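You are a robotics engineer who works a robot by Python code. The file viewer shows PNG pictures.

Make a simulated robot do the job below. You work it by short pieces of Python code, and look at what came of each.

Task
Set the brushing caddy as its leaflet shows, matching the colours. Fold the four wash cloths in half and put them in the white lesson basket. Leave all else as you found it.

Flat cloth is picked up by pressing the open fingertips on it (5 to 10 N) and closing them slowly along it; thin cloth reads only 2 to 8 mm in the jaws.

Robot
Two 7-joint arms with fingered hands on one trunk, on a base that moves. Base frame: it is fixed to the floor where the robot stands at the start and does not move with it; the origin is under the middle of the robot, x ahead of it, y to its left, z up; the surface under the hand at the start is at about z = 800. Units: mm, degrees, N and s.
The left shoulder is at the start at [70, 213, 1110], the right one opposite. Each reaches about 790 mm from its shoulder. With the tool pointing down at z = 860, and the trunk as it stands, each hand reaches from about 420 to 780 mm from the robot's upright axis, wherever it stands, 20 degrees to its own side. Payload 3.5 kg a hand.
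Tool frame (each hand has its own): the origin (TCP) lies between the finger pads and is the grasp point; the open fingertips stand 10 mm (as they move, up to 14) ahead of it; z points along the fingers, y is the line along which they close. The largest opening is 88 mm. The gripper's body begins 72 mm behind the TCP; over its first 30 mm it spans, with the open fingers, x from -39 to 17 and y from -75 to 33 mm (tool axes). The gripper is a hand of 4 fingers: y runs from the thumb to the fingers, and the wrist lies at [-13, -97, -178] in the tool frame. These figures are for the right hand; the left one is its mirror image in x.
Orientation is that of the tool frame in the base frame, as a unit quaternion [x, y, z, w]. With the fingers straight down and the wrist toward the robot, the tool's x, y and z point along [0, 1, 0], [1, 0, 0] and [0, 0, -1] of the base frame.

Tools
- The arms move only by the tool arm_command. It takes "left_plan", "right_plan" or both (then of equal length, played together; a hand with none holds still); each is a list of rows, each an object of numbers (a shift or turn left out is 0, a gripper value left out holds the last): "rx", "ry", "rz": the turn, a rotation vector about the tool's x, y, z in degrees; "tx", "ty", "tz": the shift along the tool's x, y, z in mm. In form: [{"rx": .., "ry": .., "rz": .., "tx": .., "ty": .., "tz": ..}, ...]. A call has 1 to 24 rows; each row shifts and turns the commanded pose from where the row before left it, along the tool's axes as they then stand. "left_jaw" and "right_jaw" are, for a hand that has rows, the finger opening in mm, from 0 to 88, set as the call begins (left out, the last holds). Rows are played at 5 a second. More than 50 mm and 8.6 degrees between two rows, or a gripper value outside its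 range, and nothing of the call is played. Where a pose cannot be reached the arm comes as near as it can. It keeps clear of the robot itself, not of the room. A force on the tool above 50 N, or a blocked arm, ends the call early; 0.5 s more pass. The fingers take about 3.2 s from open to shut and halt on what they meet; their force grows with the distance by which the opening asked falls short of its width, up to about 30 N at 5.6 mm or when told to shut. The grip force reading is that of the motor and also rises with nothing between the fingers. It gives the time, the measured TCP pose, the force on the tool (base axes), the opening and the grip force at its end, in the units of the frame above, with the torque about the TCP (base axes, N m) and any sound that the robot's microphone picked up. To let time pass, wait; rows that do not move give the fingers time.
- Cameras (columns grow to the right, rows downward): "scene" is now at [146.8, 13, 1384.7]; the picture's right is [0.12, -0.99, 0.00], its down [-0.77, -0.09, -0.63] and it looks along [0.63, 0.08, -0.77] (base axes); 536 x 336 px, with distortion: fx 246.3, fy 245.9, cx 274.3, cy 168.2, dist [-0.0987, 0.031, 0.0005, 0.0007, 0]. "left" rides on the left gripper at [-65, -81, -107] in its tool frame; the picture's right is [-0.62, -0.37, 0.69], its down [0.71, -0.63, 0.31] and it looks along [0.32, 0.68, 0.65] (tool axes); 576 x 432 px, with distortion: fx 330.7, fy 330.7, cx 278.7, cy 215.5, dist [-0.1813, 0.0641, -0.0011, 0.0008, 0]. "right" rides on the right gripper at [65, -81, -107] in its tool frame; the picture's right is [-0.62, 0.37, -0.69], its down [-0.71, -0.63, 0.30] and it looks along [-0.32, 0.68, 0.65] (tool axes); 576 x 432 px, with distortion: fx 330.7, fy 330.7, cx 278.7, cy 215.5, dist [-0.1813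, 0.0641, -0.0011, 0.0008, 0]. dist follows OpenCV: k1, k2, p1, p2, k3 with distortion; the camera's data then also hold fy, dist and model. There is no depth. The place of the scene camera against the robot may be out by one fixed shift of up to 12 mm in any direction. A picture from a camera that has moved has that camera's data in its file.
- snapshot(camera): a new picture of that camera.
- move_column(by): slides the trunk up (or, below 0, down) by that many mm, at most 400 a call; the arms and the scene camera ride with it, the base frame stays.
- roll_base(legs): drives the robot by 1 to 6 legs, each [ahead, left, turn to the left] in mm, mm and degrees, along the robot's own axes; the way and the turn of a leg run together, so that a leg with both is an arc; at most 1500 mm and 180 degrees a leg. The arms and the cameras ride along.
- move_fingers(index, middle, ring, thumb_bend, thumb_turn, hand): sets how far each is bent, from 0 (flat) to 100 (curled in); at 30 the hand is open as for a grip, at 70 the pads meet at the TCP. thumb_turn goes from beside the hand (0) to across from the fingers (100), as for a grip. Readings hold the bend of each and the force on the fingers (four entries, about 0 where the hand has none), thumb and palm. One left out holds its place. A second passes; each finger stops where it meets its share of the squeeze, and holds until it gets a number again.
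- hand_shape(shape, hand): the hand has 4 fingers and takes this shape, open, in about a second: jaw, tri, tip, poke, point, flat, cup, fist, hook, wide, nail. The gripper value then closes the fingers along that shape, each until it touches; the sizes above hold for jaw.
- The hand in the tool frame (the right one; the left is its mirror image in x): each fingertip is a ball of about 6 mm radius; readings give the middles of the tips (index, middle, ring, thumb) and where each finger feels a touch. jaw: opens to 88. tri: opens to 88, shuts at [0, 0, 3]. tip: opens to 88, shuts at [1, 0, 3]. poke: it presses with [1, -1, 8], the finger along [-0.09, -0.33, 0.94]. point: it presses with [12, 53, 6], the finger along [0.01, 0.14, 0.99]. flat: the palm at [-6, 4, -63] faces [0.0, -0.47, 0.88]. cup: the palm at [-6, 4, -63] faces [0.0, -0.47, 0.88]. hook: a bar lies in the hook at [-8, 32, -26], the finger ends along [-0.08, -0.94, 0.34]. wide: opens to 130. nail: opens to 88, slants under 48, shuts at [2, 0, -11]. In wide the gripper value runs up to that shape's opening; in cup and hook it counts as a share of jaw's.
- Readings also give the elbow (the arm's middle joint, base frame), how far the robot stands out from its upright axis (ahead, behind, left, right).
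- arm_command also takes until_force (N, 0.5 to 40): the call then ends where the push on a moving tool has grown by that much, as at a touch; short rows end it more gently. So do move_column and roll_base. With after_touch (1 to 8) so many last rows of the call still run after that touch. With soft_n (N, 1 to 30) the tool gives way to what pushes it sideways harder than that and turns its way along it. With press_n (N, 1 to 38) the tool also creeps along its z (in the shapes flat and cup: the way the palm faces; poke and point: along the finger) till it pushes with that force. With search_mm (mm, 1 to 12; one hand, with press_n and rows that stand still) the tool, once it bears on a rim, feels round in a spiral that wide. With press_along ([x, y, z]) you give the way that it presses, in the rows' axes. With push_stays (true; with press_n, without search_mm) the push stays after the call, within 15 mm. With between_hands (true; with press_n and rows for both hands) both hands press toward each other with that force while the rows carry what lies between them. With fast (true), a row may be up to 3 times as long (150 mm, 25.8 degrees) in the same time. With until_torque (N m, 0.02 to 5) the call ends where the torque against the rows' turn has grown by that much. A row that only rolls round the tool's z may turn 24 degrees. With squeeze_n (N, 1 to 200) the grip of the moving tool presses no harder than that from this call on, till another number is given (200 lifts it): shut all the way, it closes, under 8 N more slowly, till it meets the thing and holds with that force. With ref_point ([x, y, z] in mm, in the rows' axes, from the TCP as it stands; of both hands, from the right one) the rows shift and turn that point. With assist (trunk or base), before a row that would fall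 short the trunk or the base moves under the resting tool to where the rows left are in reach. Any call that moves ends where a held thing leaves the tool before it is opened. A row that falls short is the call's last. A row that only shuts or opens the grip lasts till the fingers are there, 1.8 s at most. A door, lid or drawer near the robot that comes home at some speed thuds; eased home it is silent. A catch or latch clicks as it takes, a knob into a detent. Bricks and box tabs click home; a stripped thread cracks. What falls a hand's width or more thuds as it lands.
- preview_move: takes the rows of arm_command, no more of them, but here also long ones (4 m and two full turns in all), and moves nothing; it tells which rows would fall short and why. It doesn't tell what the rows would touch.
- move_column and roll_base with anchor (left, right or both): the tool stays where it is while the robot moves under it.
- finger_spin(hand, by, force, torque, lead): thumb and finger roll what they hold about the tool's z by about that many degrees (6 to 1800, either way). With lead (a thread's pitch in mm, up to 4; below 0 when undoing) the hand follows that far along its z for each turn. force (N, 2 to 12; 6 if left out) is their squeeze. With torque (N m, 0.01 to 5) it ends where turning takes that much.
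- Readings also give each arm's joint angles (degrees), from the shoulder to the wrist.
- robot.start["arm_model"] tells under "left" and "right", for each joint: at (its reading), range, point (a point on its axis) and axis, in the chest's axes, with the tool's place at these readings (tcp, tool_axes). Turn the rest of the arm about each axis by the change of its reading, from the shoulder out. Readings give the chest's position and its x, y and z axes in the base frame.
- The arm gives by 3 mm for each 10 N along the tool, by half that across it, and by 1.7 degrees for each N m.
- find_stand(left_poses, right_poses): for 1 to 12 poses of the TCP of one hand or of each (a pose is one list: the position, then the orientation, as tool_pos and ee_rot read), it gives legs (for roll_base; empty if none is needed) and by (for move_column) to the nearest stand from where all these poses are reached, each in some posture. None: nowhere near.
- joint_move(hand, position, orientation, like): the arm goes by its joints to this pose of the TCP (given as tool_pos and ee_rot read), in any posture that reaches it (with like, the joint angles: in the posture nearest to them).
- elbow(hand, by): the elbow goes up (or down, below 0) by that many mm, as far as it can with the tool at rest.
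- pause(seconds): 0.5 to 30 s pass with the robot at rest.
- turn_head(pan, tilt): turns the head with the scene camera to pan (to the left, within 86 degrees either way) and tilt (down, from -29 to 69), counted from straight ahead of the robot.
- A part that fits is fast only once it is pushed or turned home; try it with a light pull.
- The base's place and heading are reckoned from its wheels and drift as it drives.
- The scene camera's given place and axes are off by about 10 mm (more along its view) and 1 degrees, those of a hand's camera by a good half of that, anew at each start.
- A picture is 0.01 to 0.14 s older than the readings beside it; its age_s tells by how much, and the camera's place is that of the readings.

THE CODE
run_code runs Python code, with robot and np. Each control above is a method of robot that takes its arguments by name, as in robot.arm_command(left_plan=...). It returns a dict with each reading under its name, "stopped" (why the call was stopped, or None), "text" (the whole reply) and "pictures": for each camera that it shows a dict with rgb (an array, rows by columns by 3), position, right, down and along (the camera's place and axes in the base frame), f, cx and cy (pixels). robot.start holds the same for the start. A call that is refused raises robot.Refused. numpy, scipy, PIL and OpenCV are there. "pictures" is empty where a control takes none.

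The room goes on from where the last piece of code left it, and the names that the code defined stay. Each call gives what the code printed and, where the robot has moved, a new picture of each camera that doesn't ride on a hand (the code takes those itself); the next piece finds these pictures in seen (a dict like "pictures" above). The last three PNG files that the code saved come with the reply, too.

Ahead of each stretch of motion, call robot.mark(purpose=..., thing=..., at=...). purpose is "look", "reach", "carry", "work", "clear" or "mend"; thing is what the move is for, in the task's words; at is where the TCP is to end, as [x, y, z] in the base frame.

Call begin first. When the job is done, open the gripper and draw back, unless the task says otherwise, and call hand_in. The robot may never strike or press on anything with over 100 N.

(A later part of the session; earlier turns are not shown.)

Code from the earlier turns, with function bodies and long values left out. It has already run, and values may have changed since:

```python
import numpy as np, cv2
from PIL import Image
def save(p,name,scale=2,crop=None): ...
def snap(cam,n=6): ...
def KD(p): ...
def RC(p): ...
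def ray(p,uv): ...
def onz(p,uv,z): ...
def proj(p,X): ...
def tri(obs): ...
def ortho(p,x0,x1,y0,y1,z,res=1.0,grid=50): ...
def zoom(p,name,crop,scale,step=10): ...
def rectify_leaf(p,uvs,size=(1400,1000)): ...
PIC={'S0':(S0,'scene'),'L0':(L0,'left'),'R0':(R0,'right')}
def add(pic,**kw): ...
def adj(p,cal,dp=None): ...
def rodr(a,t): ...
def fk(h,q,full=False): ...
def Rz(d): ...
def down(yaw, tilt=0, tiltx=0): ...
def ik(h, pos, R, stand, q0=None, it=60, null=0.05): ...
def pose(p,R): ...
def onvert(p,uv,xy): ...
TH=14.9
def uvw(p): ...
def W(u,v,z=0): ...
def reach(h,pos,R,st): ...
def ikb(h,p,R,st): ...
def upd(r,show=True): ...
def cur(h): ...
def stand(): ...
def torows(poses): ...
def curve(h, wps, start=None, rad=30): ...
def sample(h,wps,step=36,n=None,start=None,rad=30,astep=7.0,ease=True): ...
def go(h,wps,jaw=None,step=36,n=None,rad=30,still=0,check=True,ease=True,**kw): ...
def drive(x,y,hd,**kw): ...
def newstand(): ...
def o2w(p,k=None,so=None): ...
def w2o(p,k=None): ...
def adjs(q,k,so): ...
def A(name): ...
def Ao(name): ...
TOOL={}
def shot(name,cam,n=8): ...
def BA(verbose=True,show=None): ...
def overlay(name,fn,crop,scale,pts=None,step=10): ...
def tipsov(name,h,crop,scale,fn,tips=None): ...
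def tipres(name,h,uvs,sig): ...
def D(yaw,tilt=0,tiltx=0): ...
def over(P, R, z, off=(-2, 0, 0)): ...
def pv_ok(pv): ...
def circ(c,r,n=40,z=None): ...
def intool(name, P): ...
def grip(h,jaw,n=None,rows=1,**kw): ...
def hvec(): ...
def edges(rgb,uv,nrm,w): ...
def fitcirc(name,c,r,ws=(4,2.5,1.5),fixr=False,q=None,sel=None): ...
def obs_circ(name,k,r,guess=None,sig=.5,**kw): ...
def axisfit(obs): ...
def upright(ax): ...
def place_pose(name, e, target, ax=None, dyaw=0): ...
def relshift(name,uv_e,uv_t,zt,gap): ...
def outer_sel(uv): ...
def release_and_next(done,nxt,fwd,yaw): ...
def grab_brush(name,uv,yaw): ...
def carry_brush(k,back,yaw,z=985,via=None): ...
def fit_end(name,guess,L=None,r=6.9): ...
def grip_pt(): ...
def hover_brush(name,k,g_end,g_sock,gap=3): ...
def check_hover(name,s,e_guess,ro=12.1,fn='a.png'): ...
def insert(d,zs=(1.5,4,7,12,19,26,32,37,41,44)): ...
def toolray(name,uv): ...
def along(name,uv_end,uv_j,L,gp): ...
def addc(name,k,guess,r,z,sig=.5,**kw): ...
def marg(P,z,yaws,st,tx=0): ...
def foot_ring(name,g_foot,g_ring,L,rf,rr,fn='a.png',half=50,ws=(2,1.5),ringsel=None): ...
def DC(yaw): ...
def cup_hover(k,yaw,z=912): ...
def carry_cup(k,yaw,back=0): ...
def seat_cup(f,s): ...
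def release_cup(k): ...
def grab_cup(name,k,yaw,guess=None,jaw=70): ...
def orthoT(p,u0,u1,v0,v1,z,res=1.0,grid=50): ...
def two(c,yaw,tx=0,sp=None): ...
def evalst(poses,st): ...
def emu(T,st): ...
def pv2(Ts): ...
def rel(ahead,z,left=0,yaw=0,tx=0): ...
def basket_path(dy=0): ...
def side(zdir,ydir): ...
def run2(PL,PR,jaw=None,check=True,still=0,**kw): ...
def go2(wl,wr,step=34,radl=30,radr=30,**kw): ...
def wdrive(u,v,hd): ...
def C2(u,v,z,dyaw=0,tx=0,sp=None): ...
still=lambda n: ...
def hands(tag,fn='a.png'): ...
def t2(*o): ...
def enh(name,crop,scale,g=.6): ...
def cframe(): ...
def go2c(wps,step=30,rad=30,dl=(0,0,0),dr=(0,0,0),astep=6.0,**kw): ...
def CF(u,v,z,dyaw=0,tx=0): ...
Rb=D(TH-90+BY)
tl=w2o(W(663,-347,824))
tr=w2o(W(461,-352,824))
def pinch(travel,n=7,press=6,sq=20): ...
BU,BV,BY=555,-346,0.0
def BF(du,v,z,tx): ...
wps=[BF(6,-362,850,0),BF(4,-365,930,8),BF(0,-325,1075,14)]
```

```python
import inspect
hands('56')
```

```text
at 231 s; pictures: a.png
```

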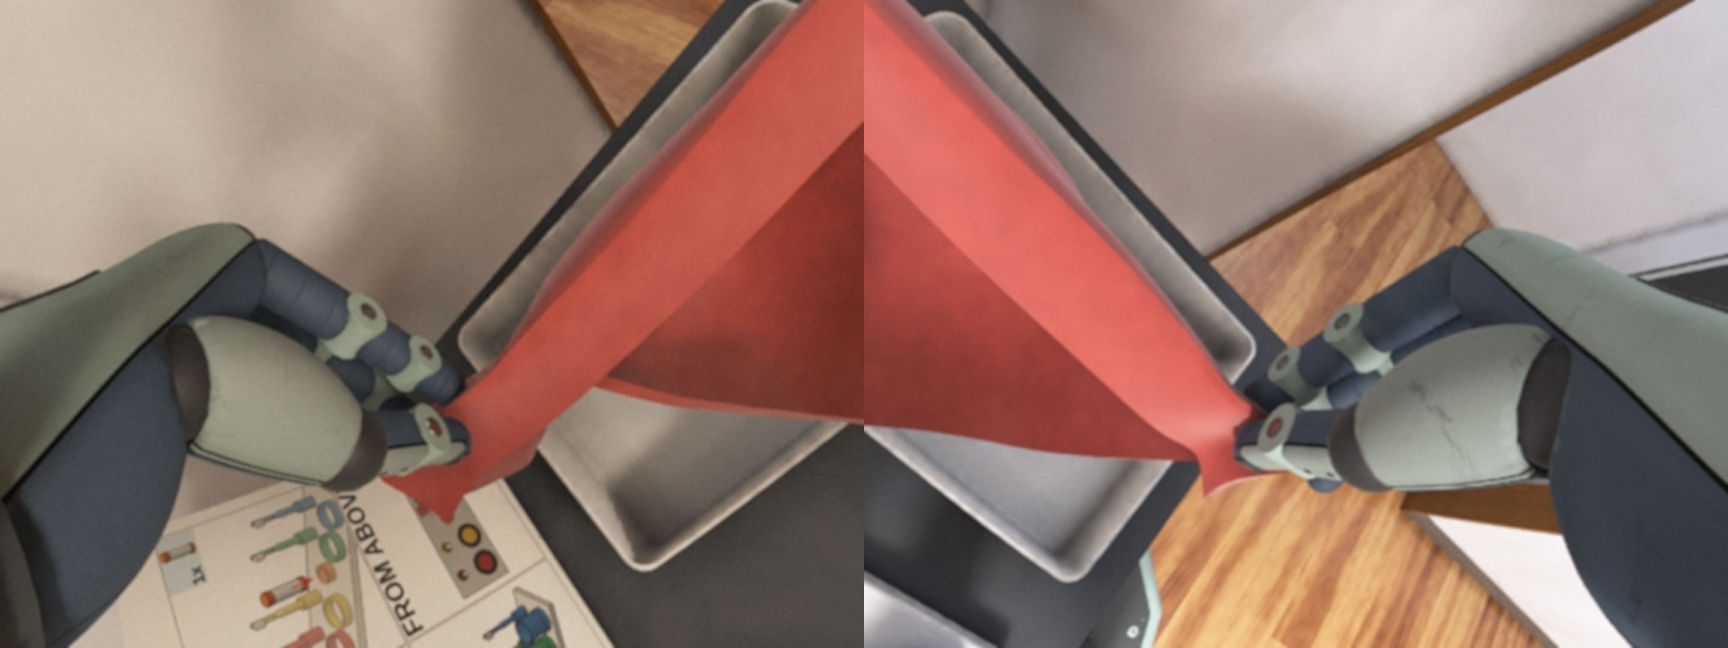

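```python
Image.fromarray(zoom(PIC['S56'][0],None,(0,0,536,336),3,20)).save('a.png')
Image.fromarray(enh('S56',(190,100,360,240),8)).save('b.png')
print(cframe(), uvw(o2w(cur('left')[0])), uvw(o2w(cur('right')[0])))
```

```text
(array([ 621.8 , -168.65, 1073.1 ]), array([[ 0.96521632,  0.25408718, -0.06162112],
       [ 0.26143976, -0.9356437 ,  0.23710784],
       [ 0.00259065, -0.24497056, -0.96952706]])) [ 656.03523798 -325.28139575 1071.2       ] [ 453.65348551 -325.00523193 1075.        ]
at 231 s; pictures: a.png, b.png
```

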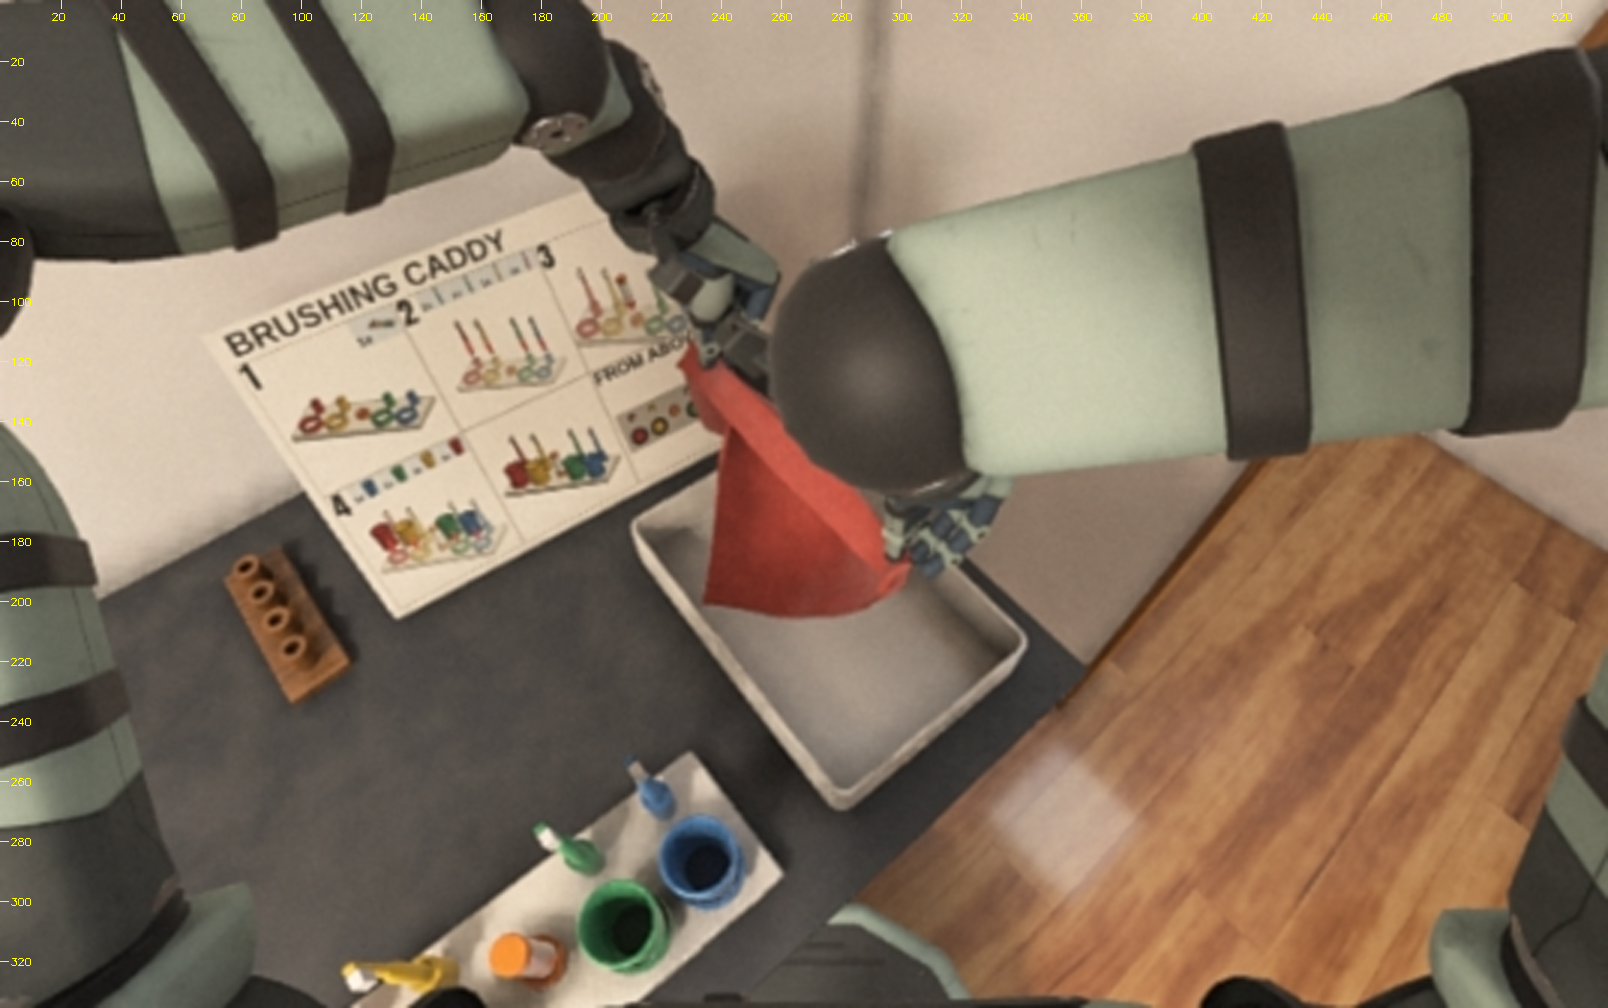

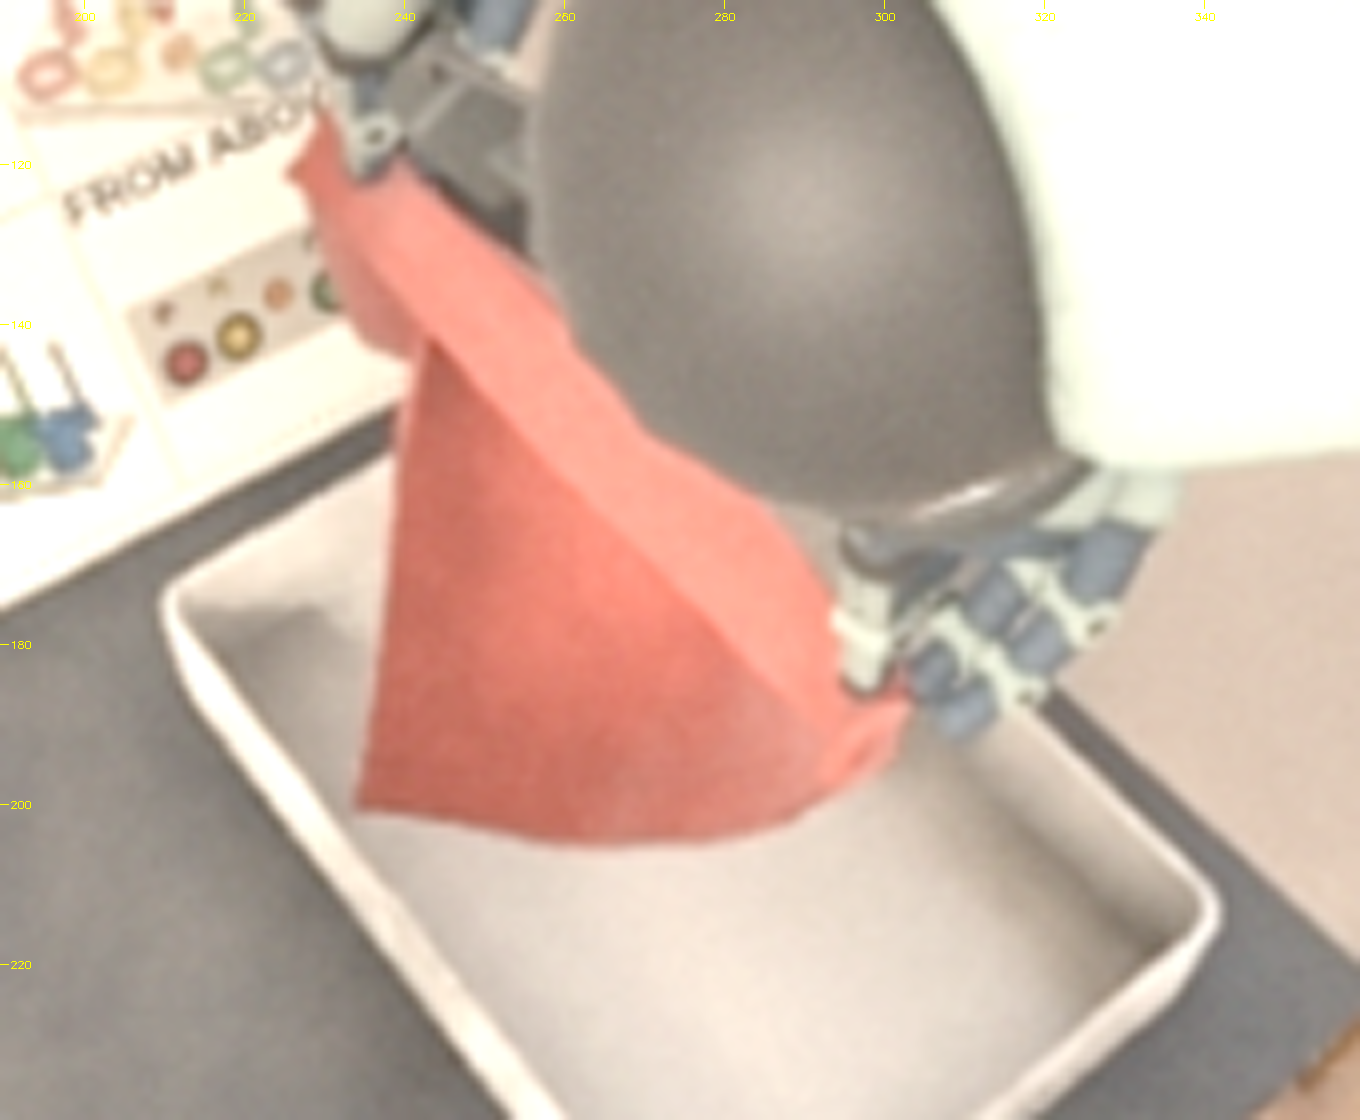

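```python
print([k for k in PIC if k[1:].isdigit() and int(k[1:])>=44])
ims=[]
for n in ['S51','S52','S53','S54']:
    if n in PIC: ims.append(orthoT(A(n),380,740,-480,-210,808,0.6))
Image.fromarray(np.hstack(ims)).save('a.png')
rows=[]
for t in ['52','53','54']:
    if 'L'+t in PIC and 'R'+t in PIC: rows.append(np.hstack([PIC['L'+t][0]['rgb'],PIC['R'+t][0]['rgb']]))
Image.fromarray(np.vstack(rows)).save('b.png')
for t in ['51','52','53','54']:
    for h in 'LR':
        if h+t in TOOL: print(h+t,uvw(o2w(TOOL[h+t][0])).round())
```

```text
['S44', 'R44', 'L44', 'R45', 'L45', 'R46', 'L46', 'S46', 'R47', 'L47', 'S47', 'R48', 'L48', 'S48', 'R49', 'L49', 'S49', 'R50', 'L50', 'S50', 'R51', 'L51', 'S51', 'R52', 'L52', 'S52', 'R53', 'L53', 'S53', 'R54', 'L54', 'S54', 'R55', 'L55', 'S55', 'R56', 'L56', 'S56']
L51 [ 648. -374.  845.]
R51 [ 461. -377.  845.]
L52 [ 661. -406.  829.]
R52 [ 472. -409.  829.]
L53 [ 659. -348.  858.]
R53 [ 471. -351.  858.]
L54 [ 663. -362.  816.]
R54 [ 461. -366.  819.]
at 231 s; pictures: a.png, b.png
```

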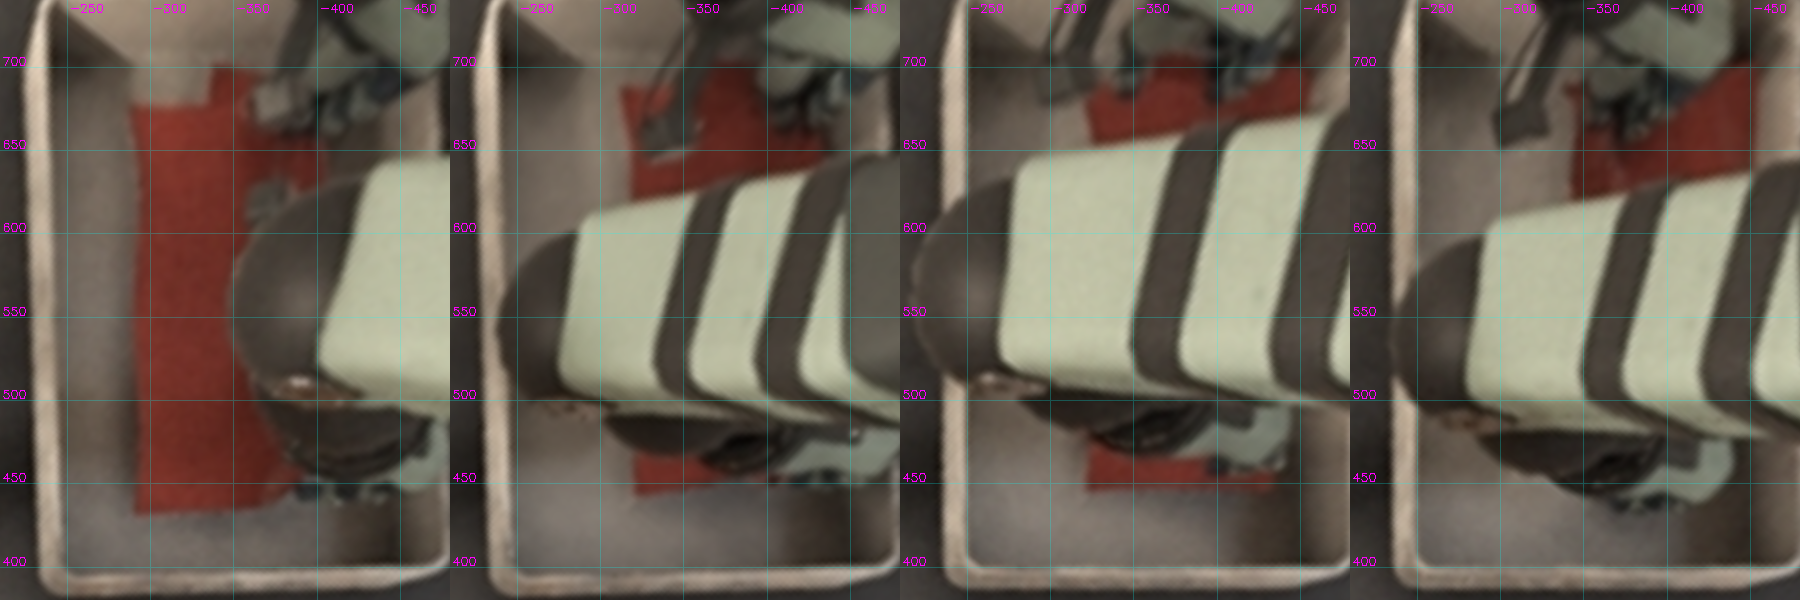

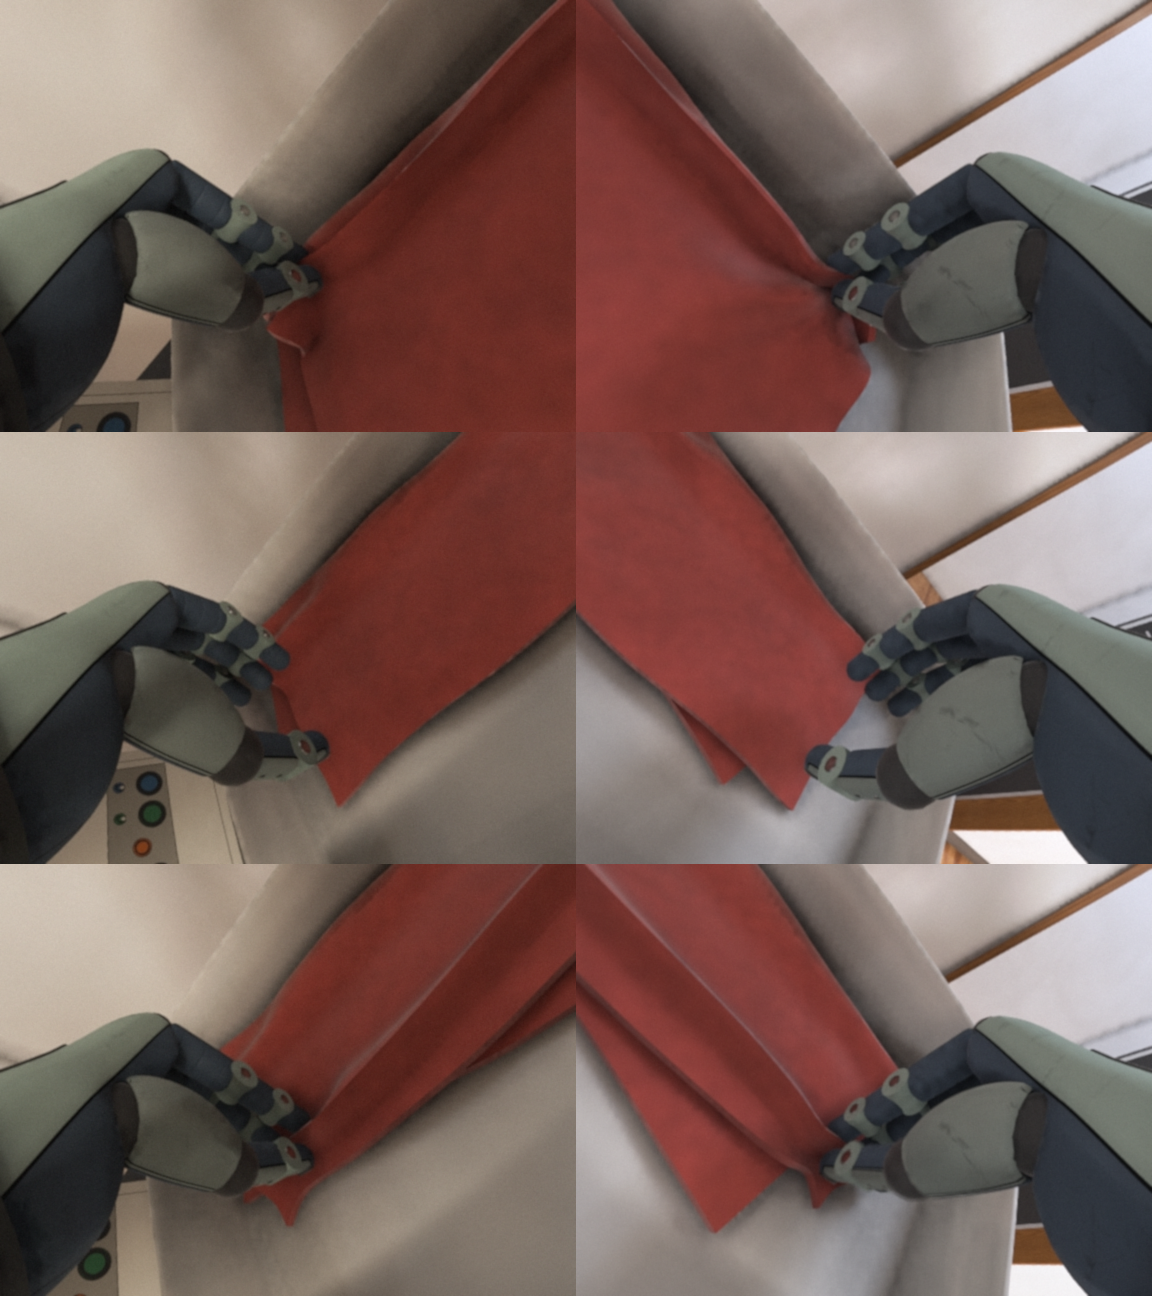

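```python
def P(n,uv,z): return uvw(onz(A(n),uv,z)).round()
print('top far corner',P('L53',(340,373),808),'top edge',P('L53',(420,292),808),P('L53',(560,184),808))
print('lower far side',P('L53',(283,295),805),P('L53',(298,298),805),P('L53',(274,262),805))
print('top near corner',P('R53',(216,377),808),'top edge',P('R53',(98,270),808),P('R53',(10,192),808))
print('lower near corner',P('R53',(148,351),805),'lower edge',P('R53',(98,270),805))
print('54: top far',P('L54',(290,361),810),'lower near',P('R54',(140,367),805),P('R54',(10,175),805),'in L',P('L54',(470,205),805),P('L54',(570,155),805))
p=A('S56')
pl,pr=o2w(cur('left')[0]),o2w(cur('right')[0])
for z in (850,875,900,925,950,975):
    X=onz(p,(234,200.5),z);print(z,uvw(X).round(),np.linalg.norm(X-pl).round(),np.linalg.norm(X-pr).round())
Image.fromarray(np.hstack([enh('L56',(220,200,460,380),4),enh('R56',(120,200,360,380),4)])).save('a.png')
```

```text
top far corner [ 687. -311.  808.] top edge [ 628. -319.  808.] [ 553. -315.  808.]
lower far side [ 702. -375.  805.] [ 692. -365.  805.] [ 697. -400.  805.]
top near corner [ 445. -320.  808.] top edge [ 523. -322.  808.] [ 571. -320.  808.]
lower near corner [ 481. -310.  805.] lower edge [ 523. -323.  805.]
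54: top far [ 684. -328.  810.] lower near [ 482. -309.  805.] [ 556. -326.  805.] in L [ 590. -331.  805.] [ 558. -320.  805.]
850 [ 604. -251.  850.] 239.0 281.0
875 [ 592. -246.  875.] 221.0 256.0
900 [ 579. -241.  900.] 206.0 231.0
925 [ 567. -236.  925.] 193.0 208.0
950 [ 554. -231.  950.] 184.0 186.0
975 [ 542. -227.  975.] 179.0 166.0
at 231 s; pictures: a.png
```

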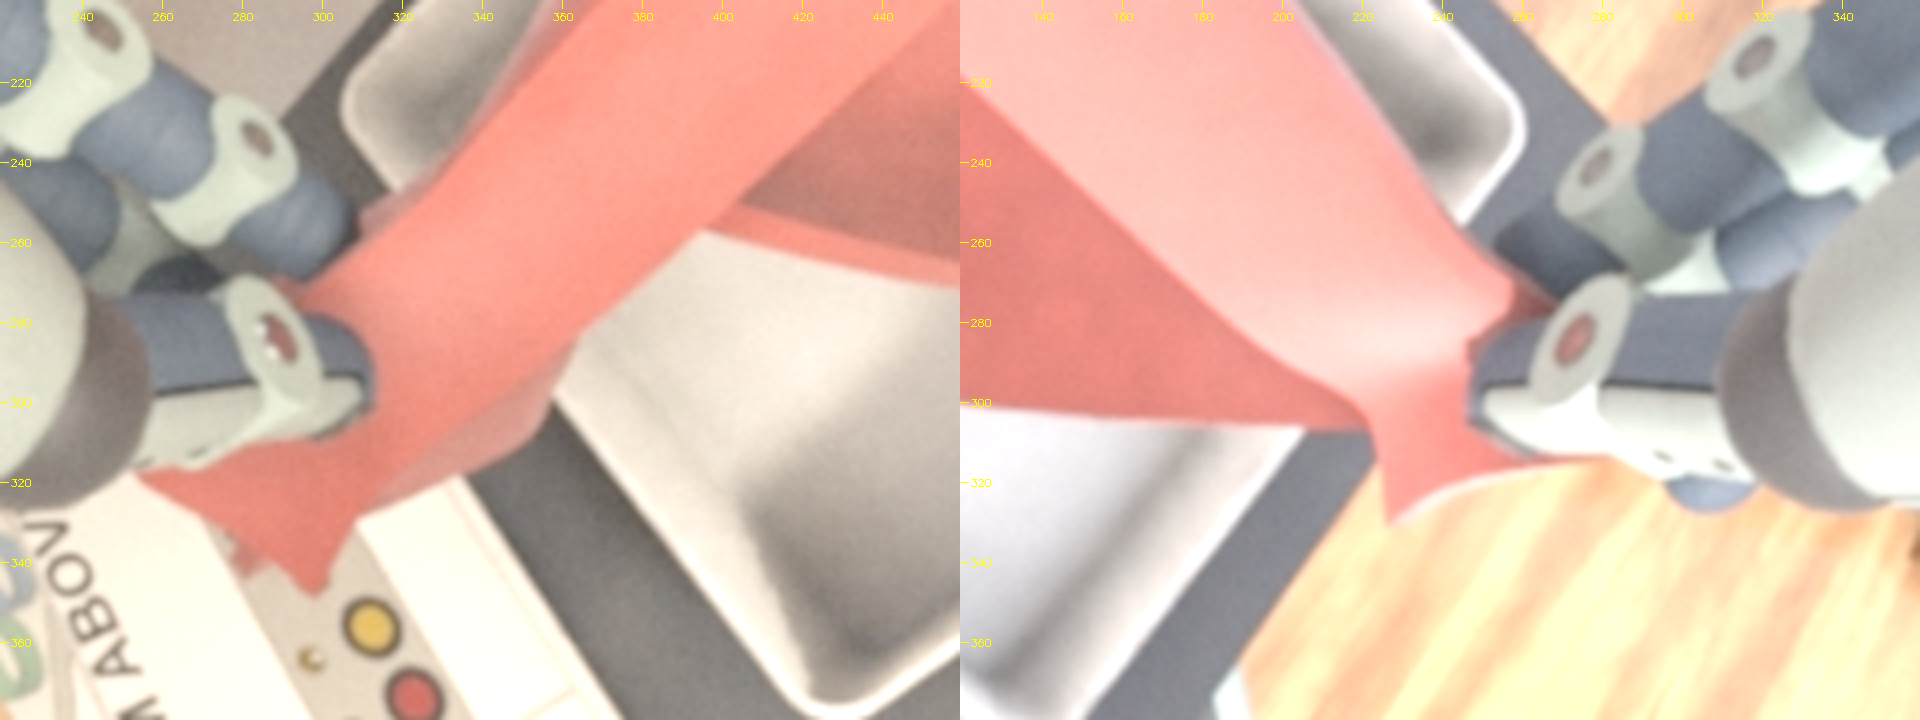

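```python
print(np.round(TOOL['L54'][1],2))
wps=[BF(0,-400,1015,13),BF(0,-395,940,10),BF(0,-335,860,6),BF(0,-303,826,2)]
go2c(wps,step=22,rad=40,check='only')
```

```text
[[ 0.96  0.28  0.  ]
 [ 0.28 -0.96 -0.01]
 [ 0.    0.01 -1.  ]]
16 every row is in reach
left fingertips at the last pose, as now bent (base frame): [[708.0, -123.0, 820.0], [725.0, -118.0, 819.0], [736.0, -114.0, 823.0], [712.0, -108.0, 820.0]]
right fingertips at the last pose, as now bent (base frame): [[524.0, -177.0, 823.0], [509.0, -178.0, 822.0], [494.0, -179.0, 827.0], [516.0, -167.0, 824.0]]
at 231 s; pictures: scene
```

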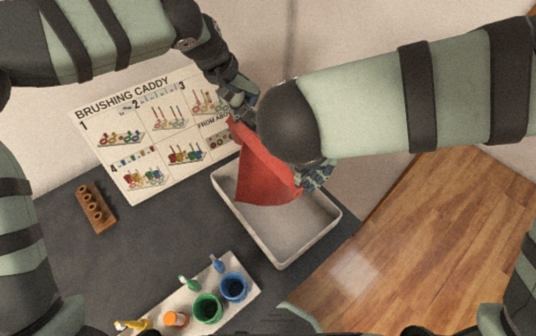

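```python
robot.mark(purpose='mend',thing='red wash cloth',at=list(map(float,wps[-1][0])))
go2c(wps,step=22,rad=40,until_force=8)
hands('57')
Image.fromarray(orthoT(A('S57'),380,740,-480,-210,808,0.5)).save('b.png')
```

```text
t 244.4 stopped None base [198.7, -7.6, -22.9] chest z 1169.6
  right [517.9, -173.7, 826.8] F [2.0, 0.3, 0.1] open 0.0 grip 20.1 ff [0.0, 0.1, 0.1, 0.0, 0.0, 0.0] q [107.0, -22.8, 51.9, 108.7, 77.9, -0.7, 87.7]
  left [713.5, -119.8, 823.6] F [-2.3, -0.5, 0.7] open 0.0 grip 19.8 ff [0.0, 0.0, 0.0, 0.1, 0.0, 0.0] q [101.6, 30.4, 45.6, 96.7, 16.9, 2.7, -76.4]
  >> left joints allow a turn about the tool's z of: [150.0, -130.0] | right joints allow a turn about the tool's z of: [140.0, -70.0]
  rows 16 miss [-0.5  1.5 -0.3] [-0.4 -0.5 -1.3] elbows [639.0, 180.0, 1203.0] [468.9, -206.0, 1230.0]
at 244 s; pictures: scene, a.png, b.png
```

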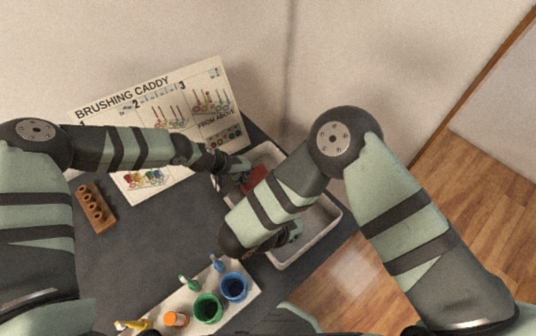

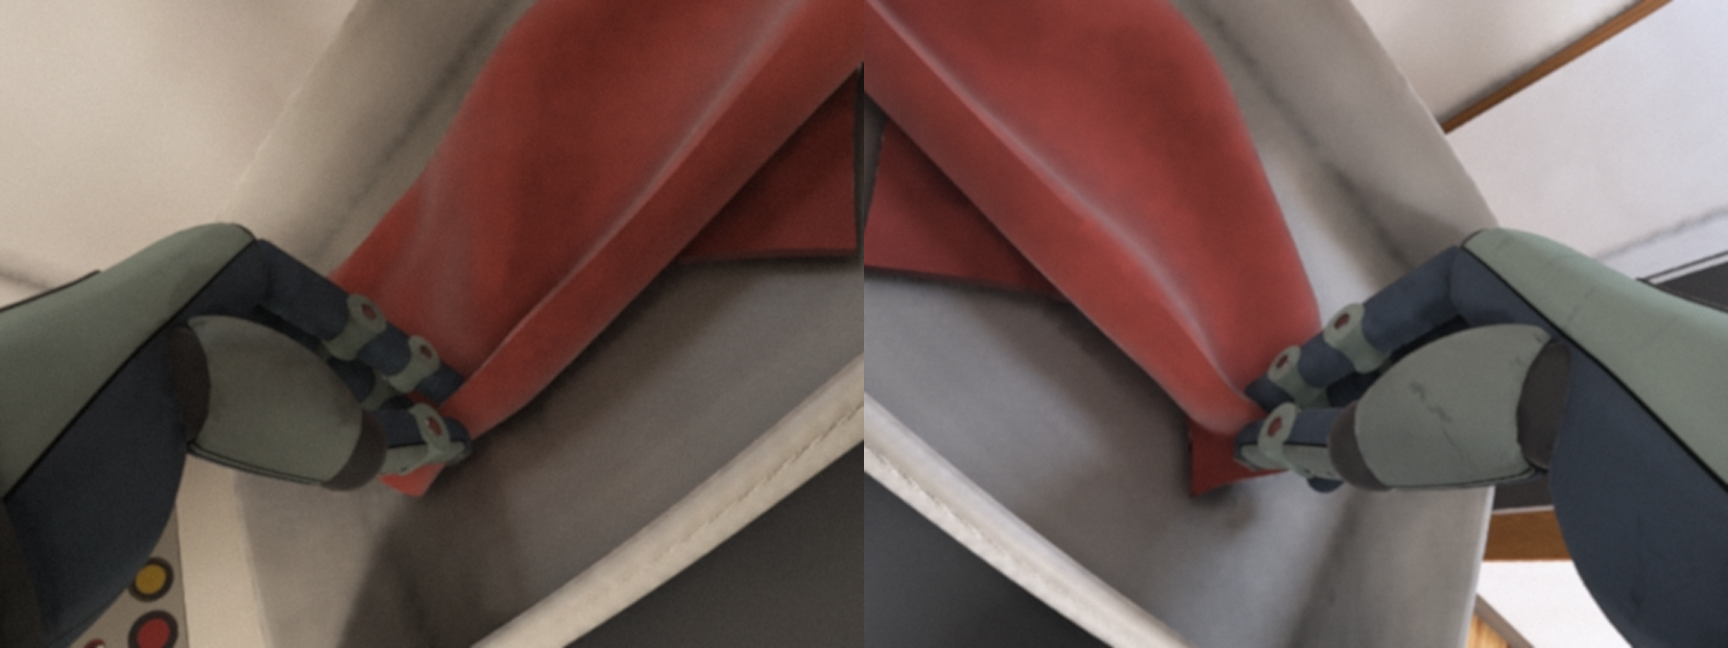

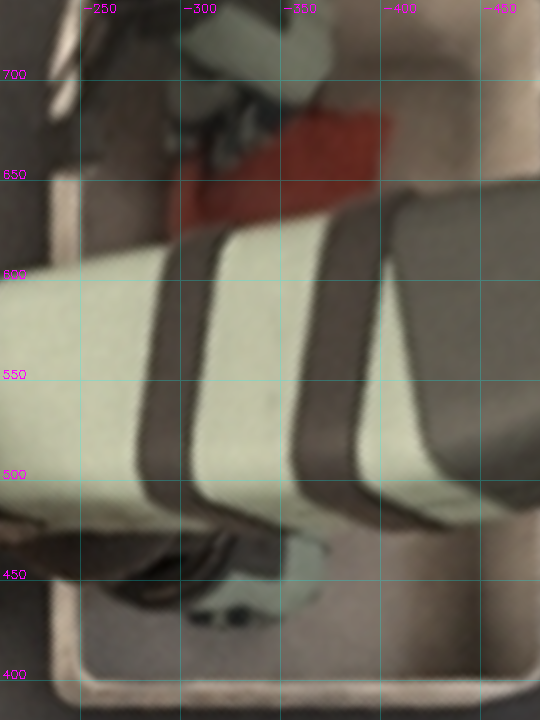

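```python
for uv in [(450,175),(510,171),(570,167),(571,45)]: print('L',uv,P('L57',uv,806))
for uv in [(134,199),(70,186),(0,178),(16,80),(0,160)]: print('R',uv,P('R57',uv,806))
Image.fromarray(np.hstack([orthoT(A('L57'),400,730,-460,-220,808,0.4),orthoT(A('R57'),400,730,-460,-220,808,0.4)])).save('a.png')
Image.fromarray(np.hstack([enh('L57',(200,0,576,360),2.4),enh('R57',(0,0,376,360),2.4)])).save('b.png')
```

```text
L (450, 175) [ 580. -288.  806.]
L (510, 171) [ 565. -271.  806.]
L (570, 167) [ 553. -258.  806.]
L (571, 45) [ 517. -290.  806.]
R (134, 199) [ 516. -295.  806.]
R (70, 186) [ 536. -280.  806.]
R (0, 178) [ 552. -264.  806.]
R (16, 80) [ 579. -294.  806.]
R (0, 160) [ 557. -269.  806.]
at 244 s; pictures: a.png, b.png
```

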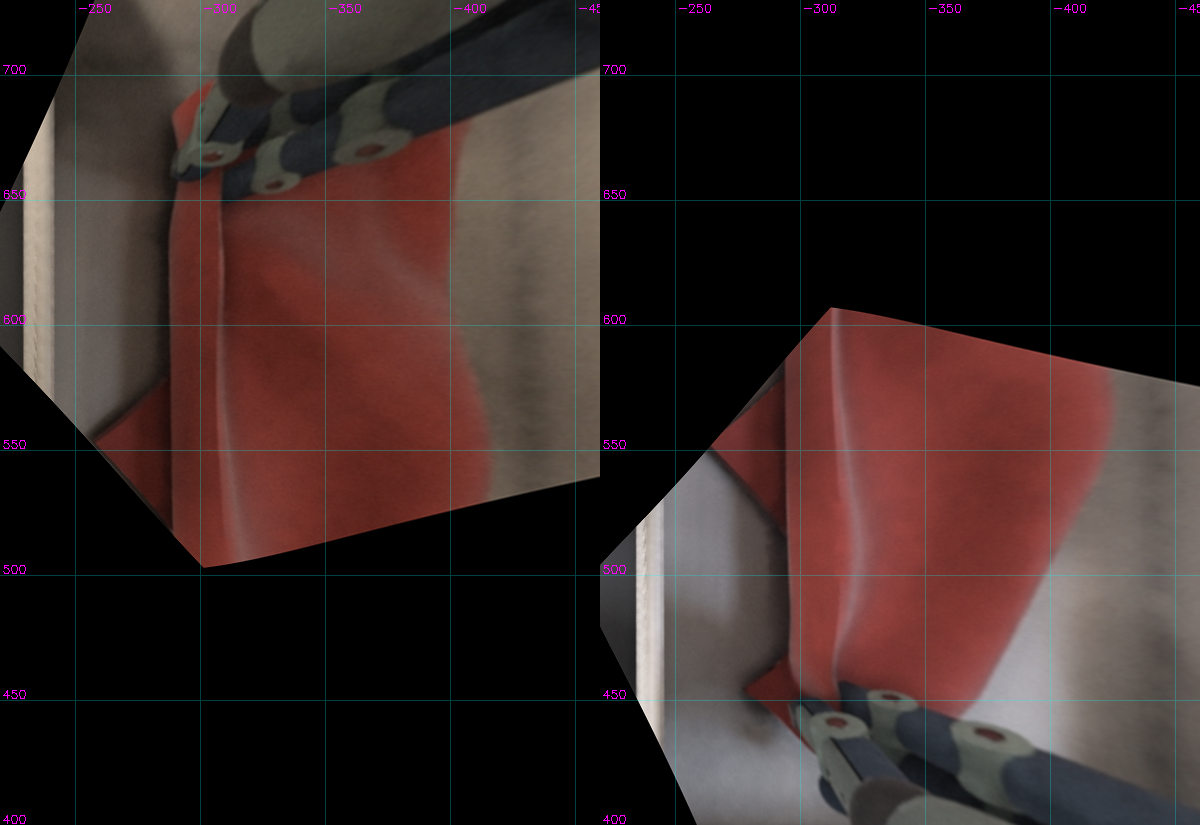

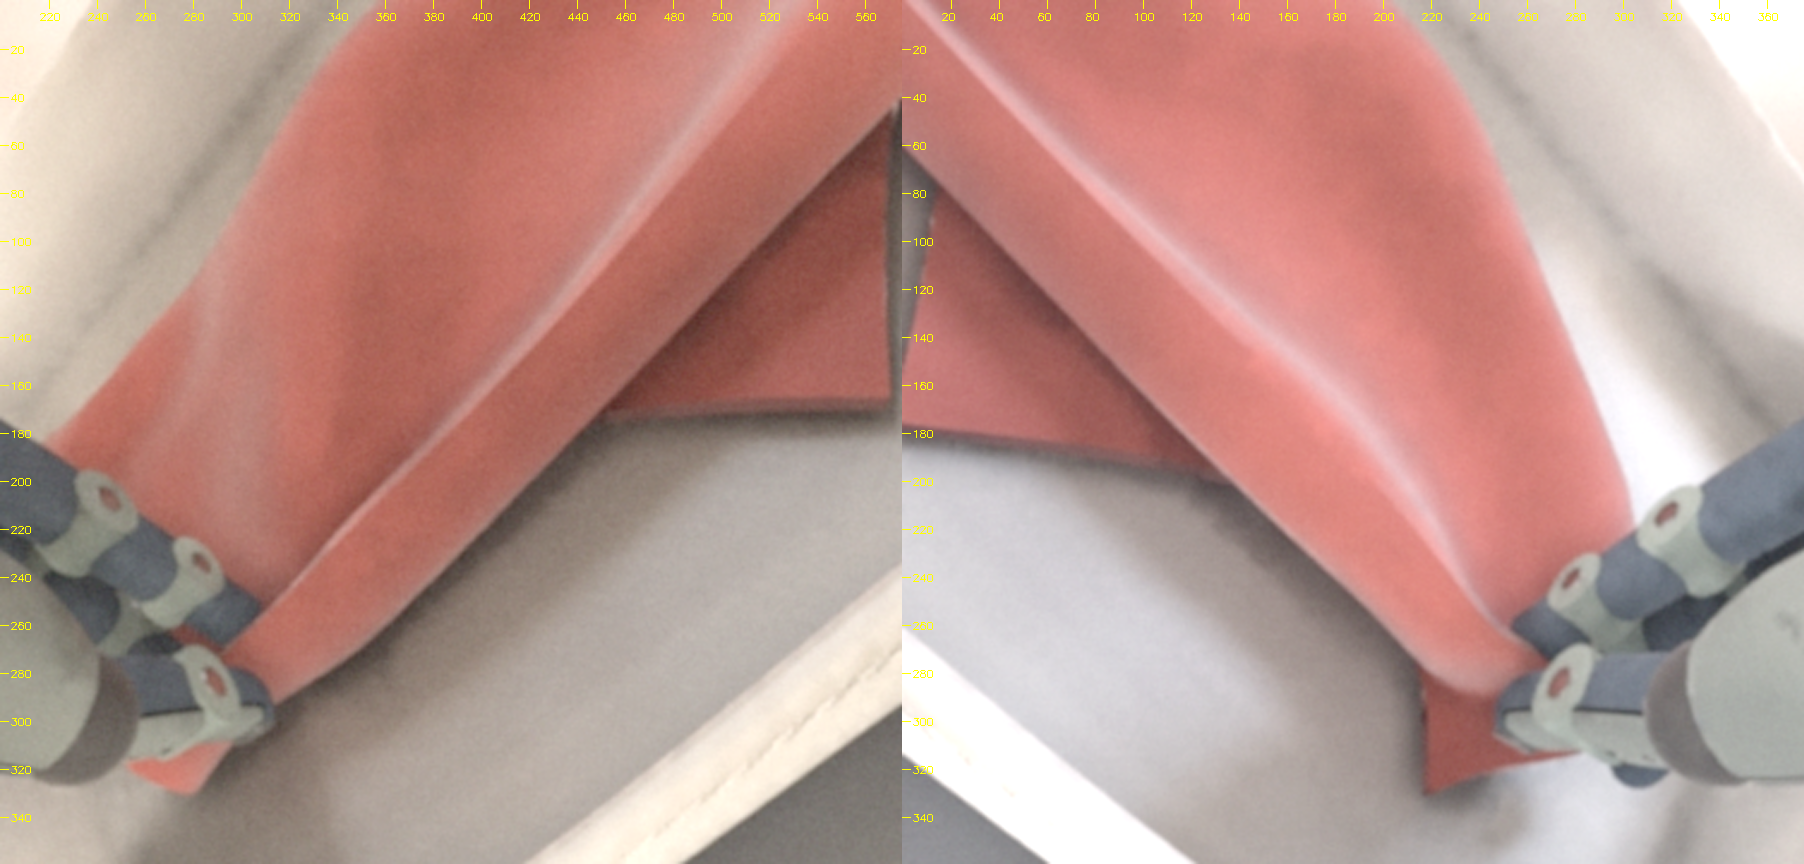

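```python
p,R=cur('left')
tgt=BF(92,-303,832,0)
robot.mark(purpose='mend',thing='red wash cloth',at=list(map(float,tgt[0])))
grip('left',32,rows=3)
hands('58')
Image.fromarray(np.hstack([orthoT(A('L58'),400,730,-460,-220,808,0.4),orthoT(A('R58'),400,730,-460,-220,808,0.4)])).save('b.png')
```

```text
t 245.8 stopped None base [198.7, -7.6, -22.9] chest z 1169.6
  left [713.4, -120.0, 823.7] F [-0.1, -0.2, -0.5] open 31.6 grip 0.1 ff [0.1, 0.0, 0.0, 0.0, 0.1, 0.0] q [101.6, 30.4, 45.6, 96.8, 16.9, 2.8, -76.4]
  >> left joints allow a turn about the tool's z of: [150.0, -130.0]
  tips [[-4.7, 22.2, 2.9], [9.1, 21.9, 3.4], [22.6, 23.2, 0.4], [-0.2, -23.2, 2.5]]
at 246 s; pictures: scene, a.png, b.png
```

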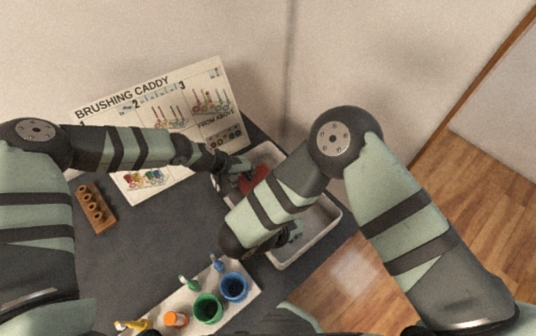

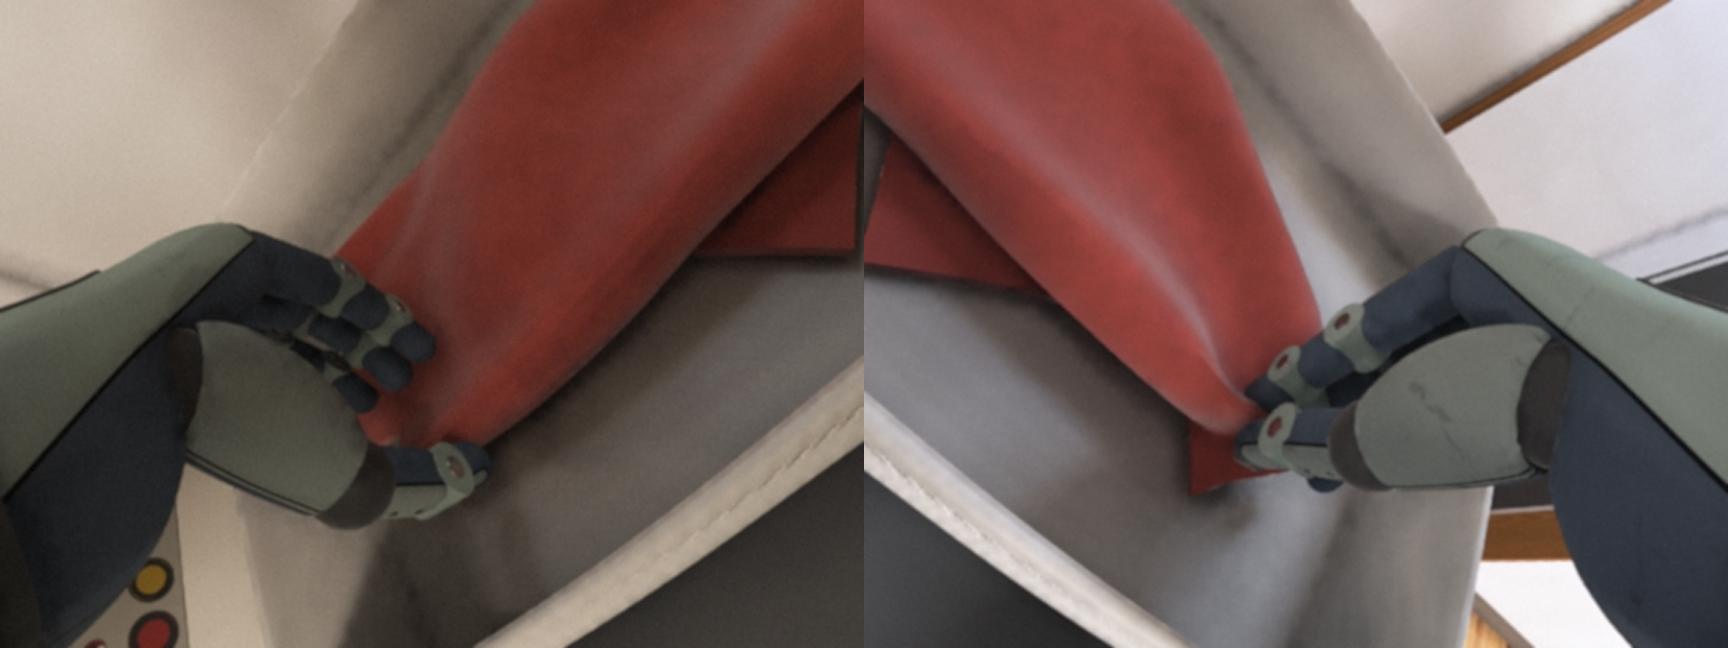

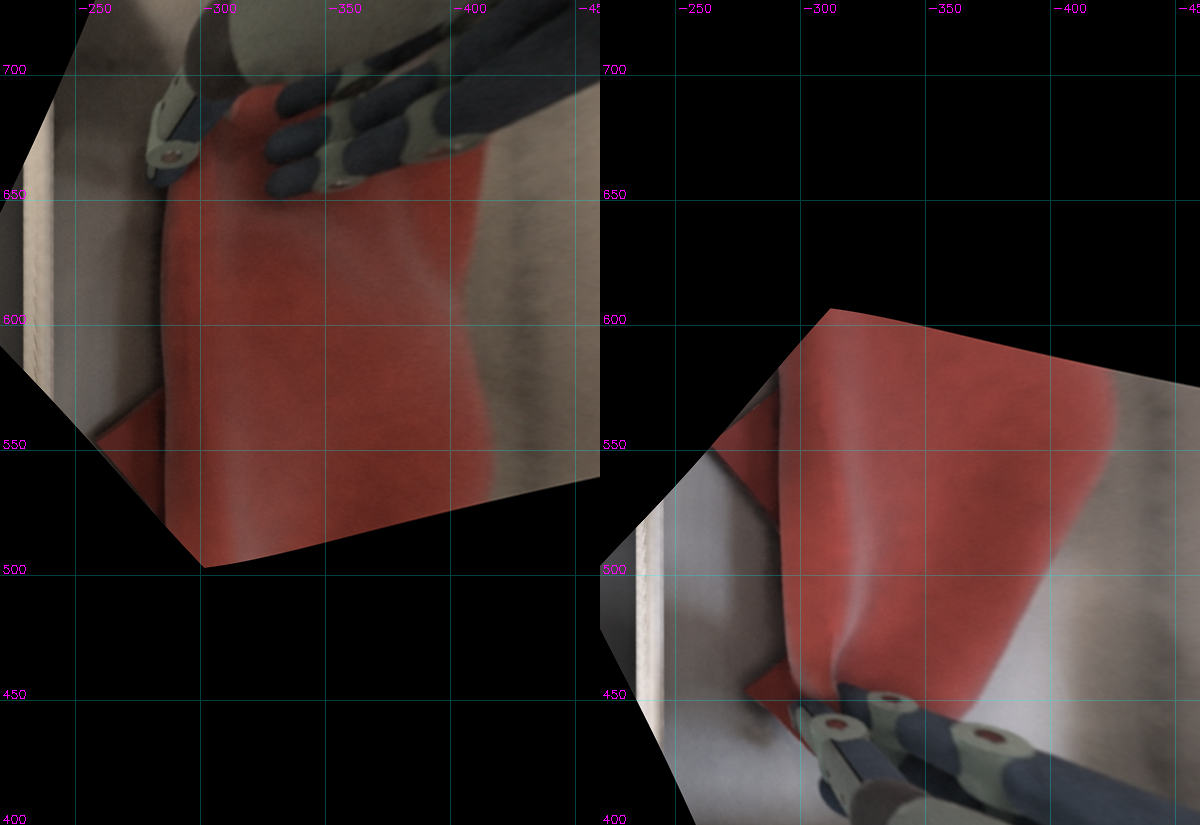

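```python
p,R=cur('left');print(uvw(o2w(p)))
R0=BF(0,0,0,0)[1]
w=[(w2o(W(648,-304,836)),R0),(w2o(W(629,-310,832)),R0),(w2o(W(628,-310,820)),R0)]
robot.mark(purpose='mend',thing='red wash cloth',at=list(map(float,w[-1][0])))
go('left',w,step=10,rad=8)
r=upd(robot.arm_command(left_plan=still(5),press_n=6),'left')
print(uvw(o2w(cur('left')[0])))
hands('59')
Image.fromarray(np.hstack([orthoT(A('L59'),400,730,-460,-220,806,0.4),orthoT(A('R59'),400,730,-460,-220,806,0.4)])).save('b.png')
```

```text
[ 655.98412017 -302.16219622  823.7       ]
t 247.3 stopped None base [198.7, -7.6, -22.9] chest z 1169.7
  left [688.5, -135.2, 820.9] F [0.4, -0.4, 1.5] open 31.5 grip 0.1 ff [0.1, 0.0, 0.0, 0.1, 0.1, 0.1] q [100.5, 29.8, 45.9, 101.0, 14.4, 8.2, -75.8]
  >> left joints allow a turn about the tool's z of: [160.0, -130.0]
  rows 6 miss [ 0.1 -0.3  0.9] 0.28
t 248.8 stopped None base [198.7, -7.6, -22.9] chest z 1169.5
  left [688.7, -135.8, 818.5] F [0.5, 0.0, 5.4] open 32.4 grip 0.0 ff [0.0, 0.0, 0.1, 0.0, 0.0, 0.1] q [100.0, 29.7, 45.9, 100.5, 13.9, 8.2, -76.1]
  >> left joints allow a turn about the tool's z of: [160.0, -130.0]
[ 628.00992781 -310.94710157  818.5       ]
at 249 s; pictures: scene, a.png, b.png
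```

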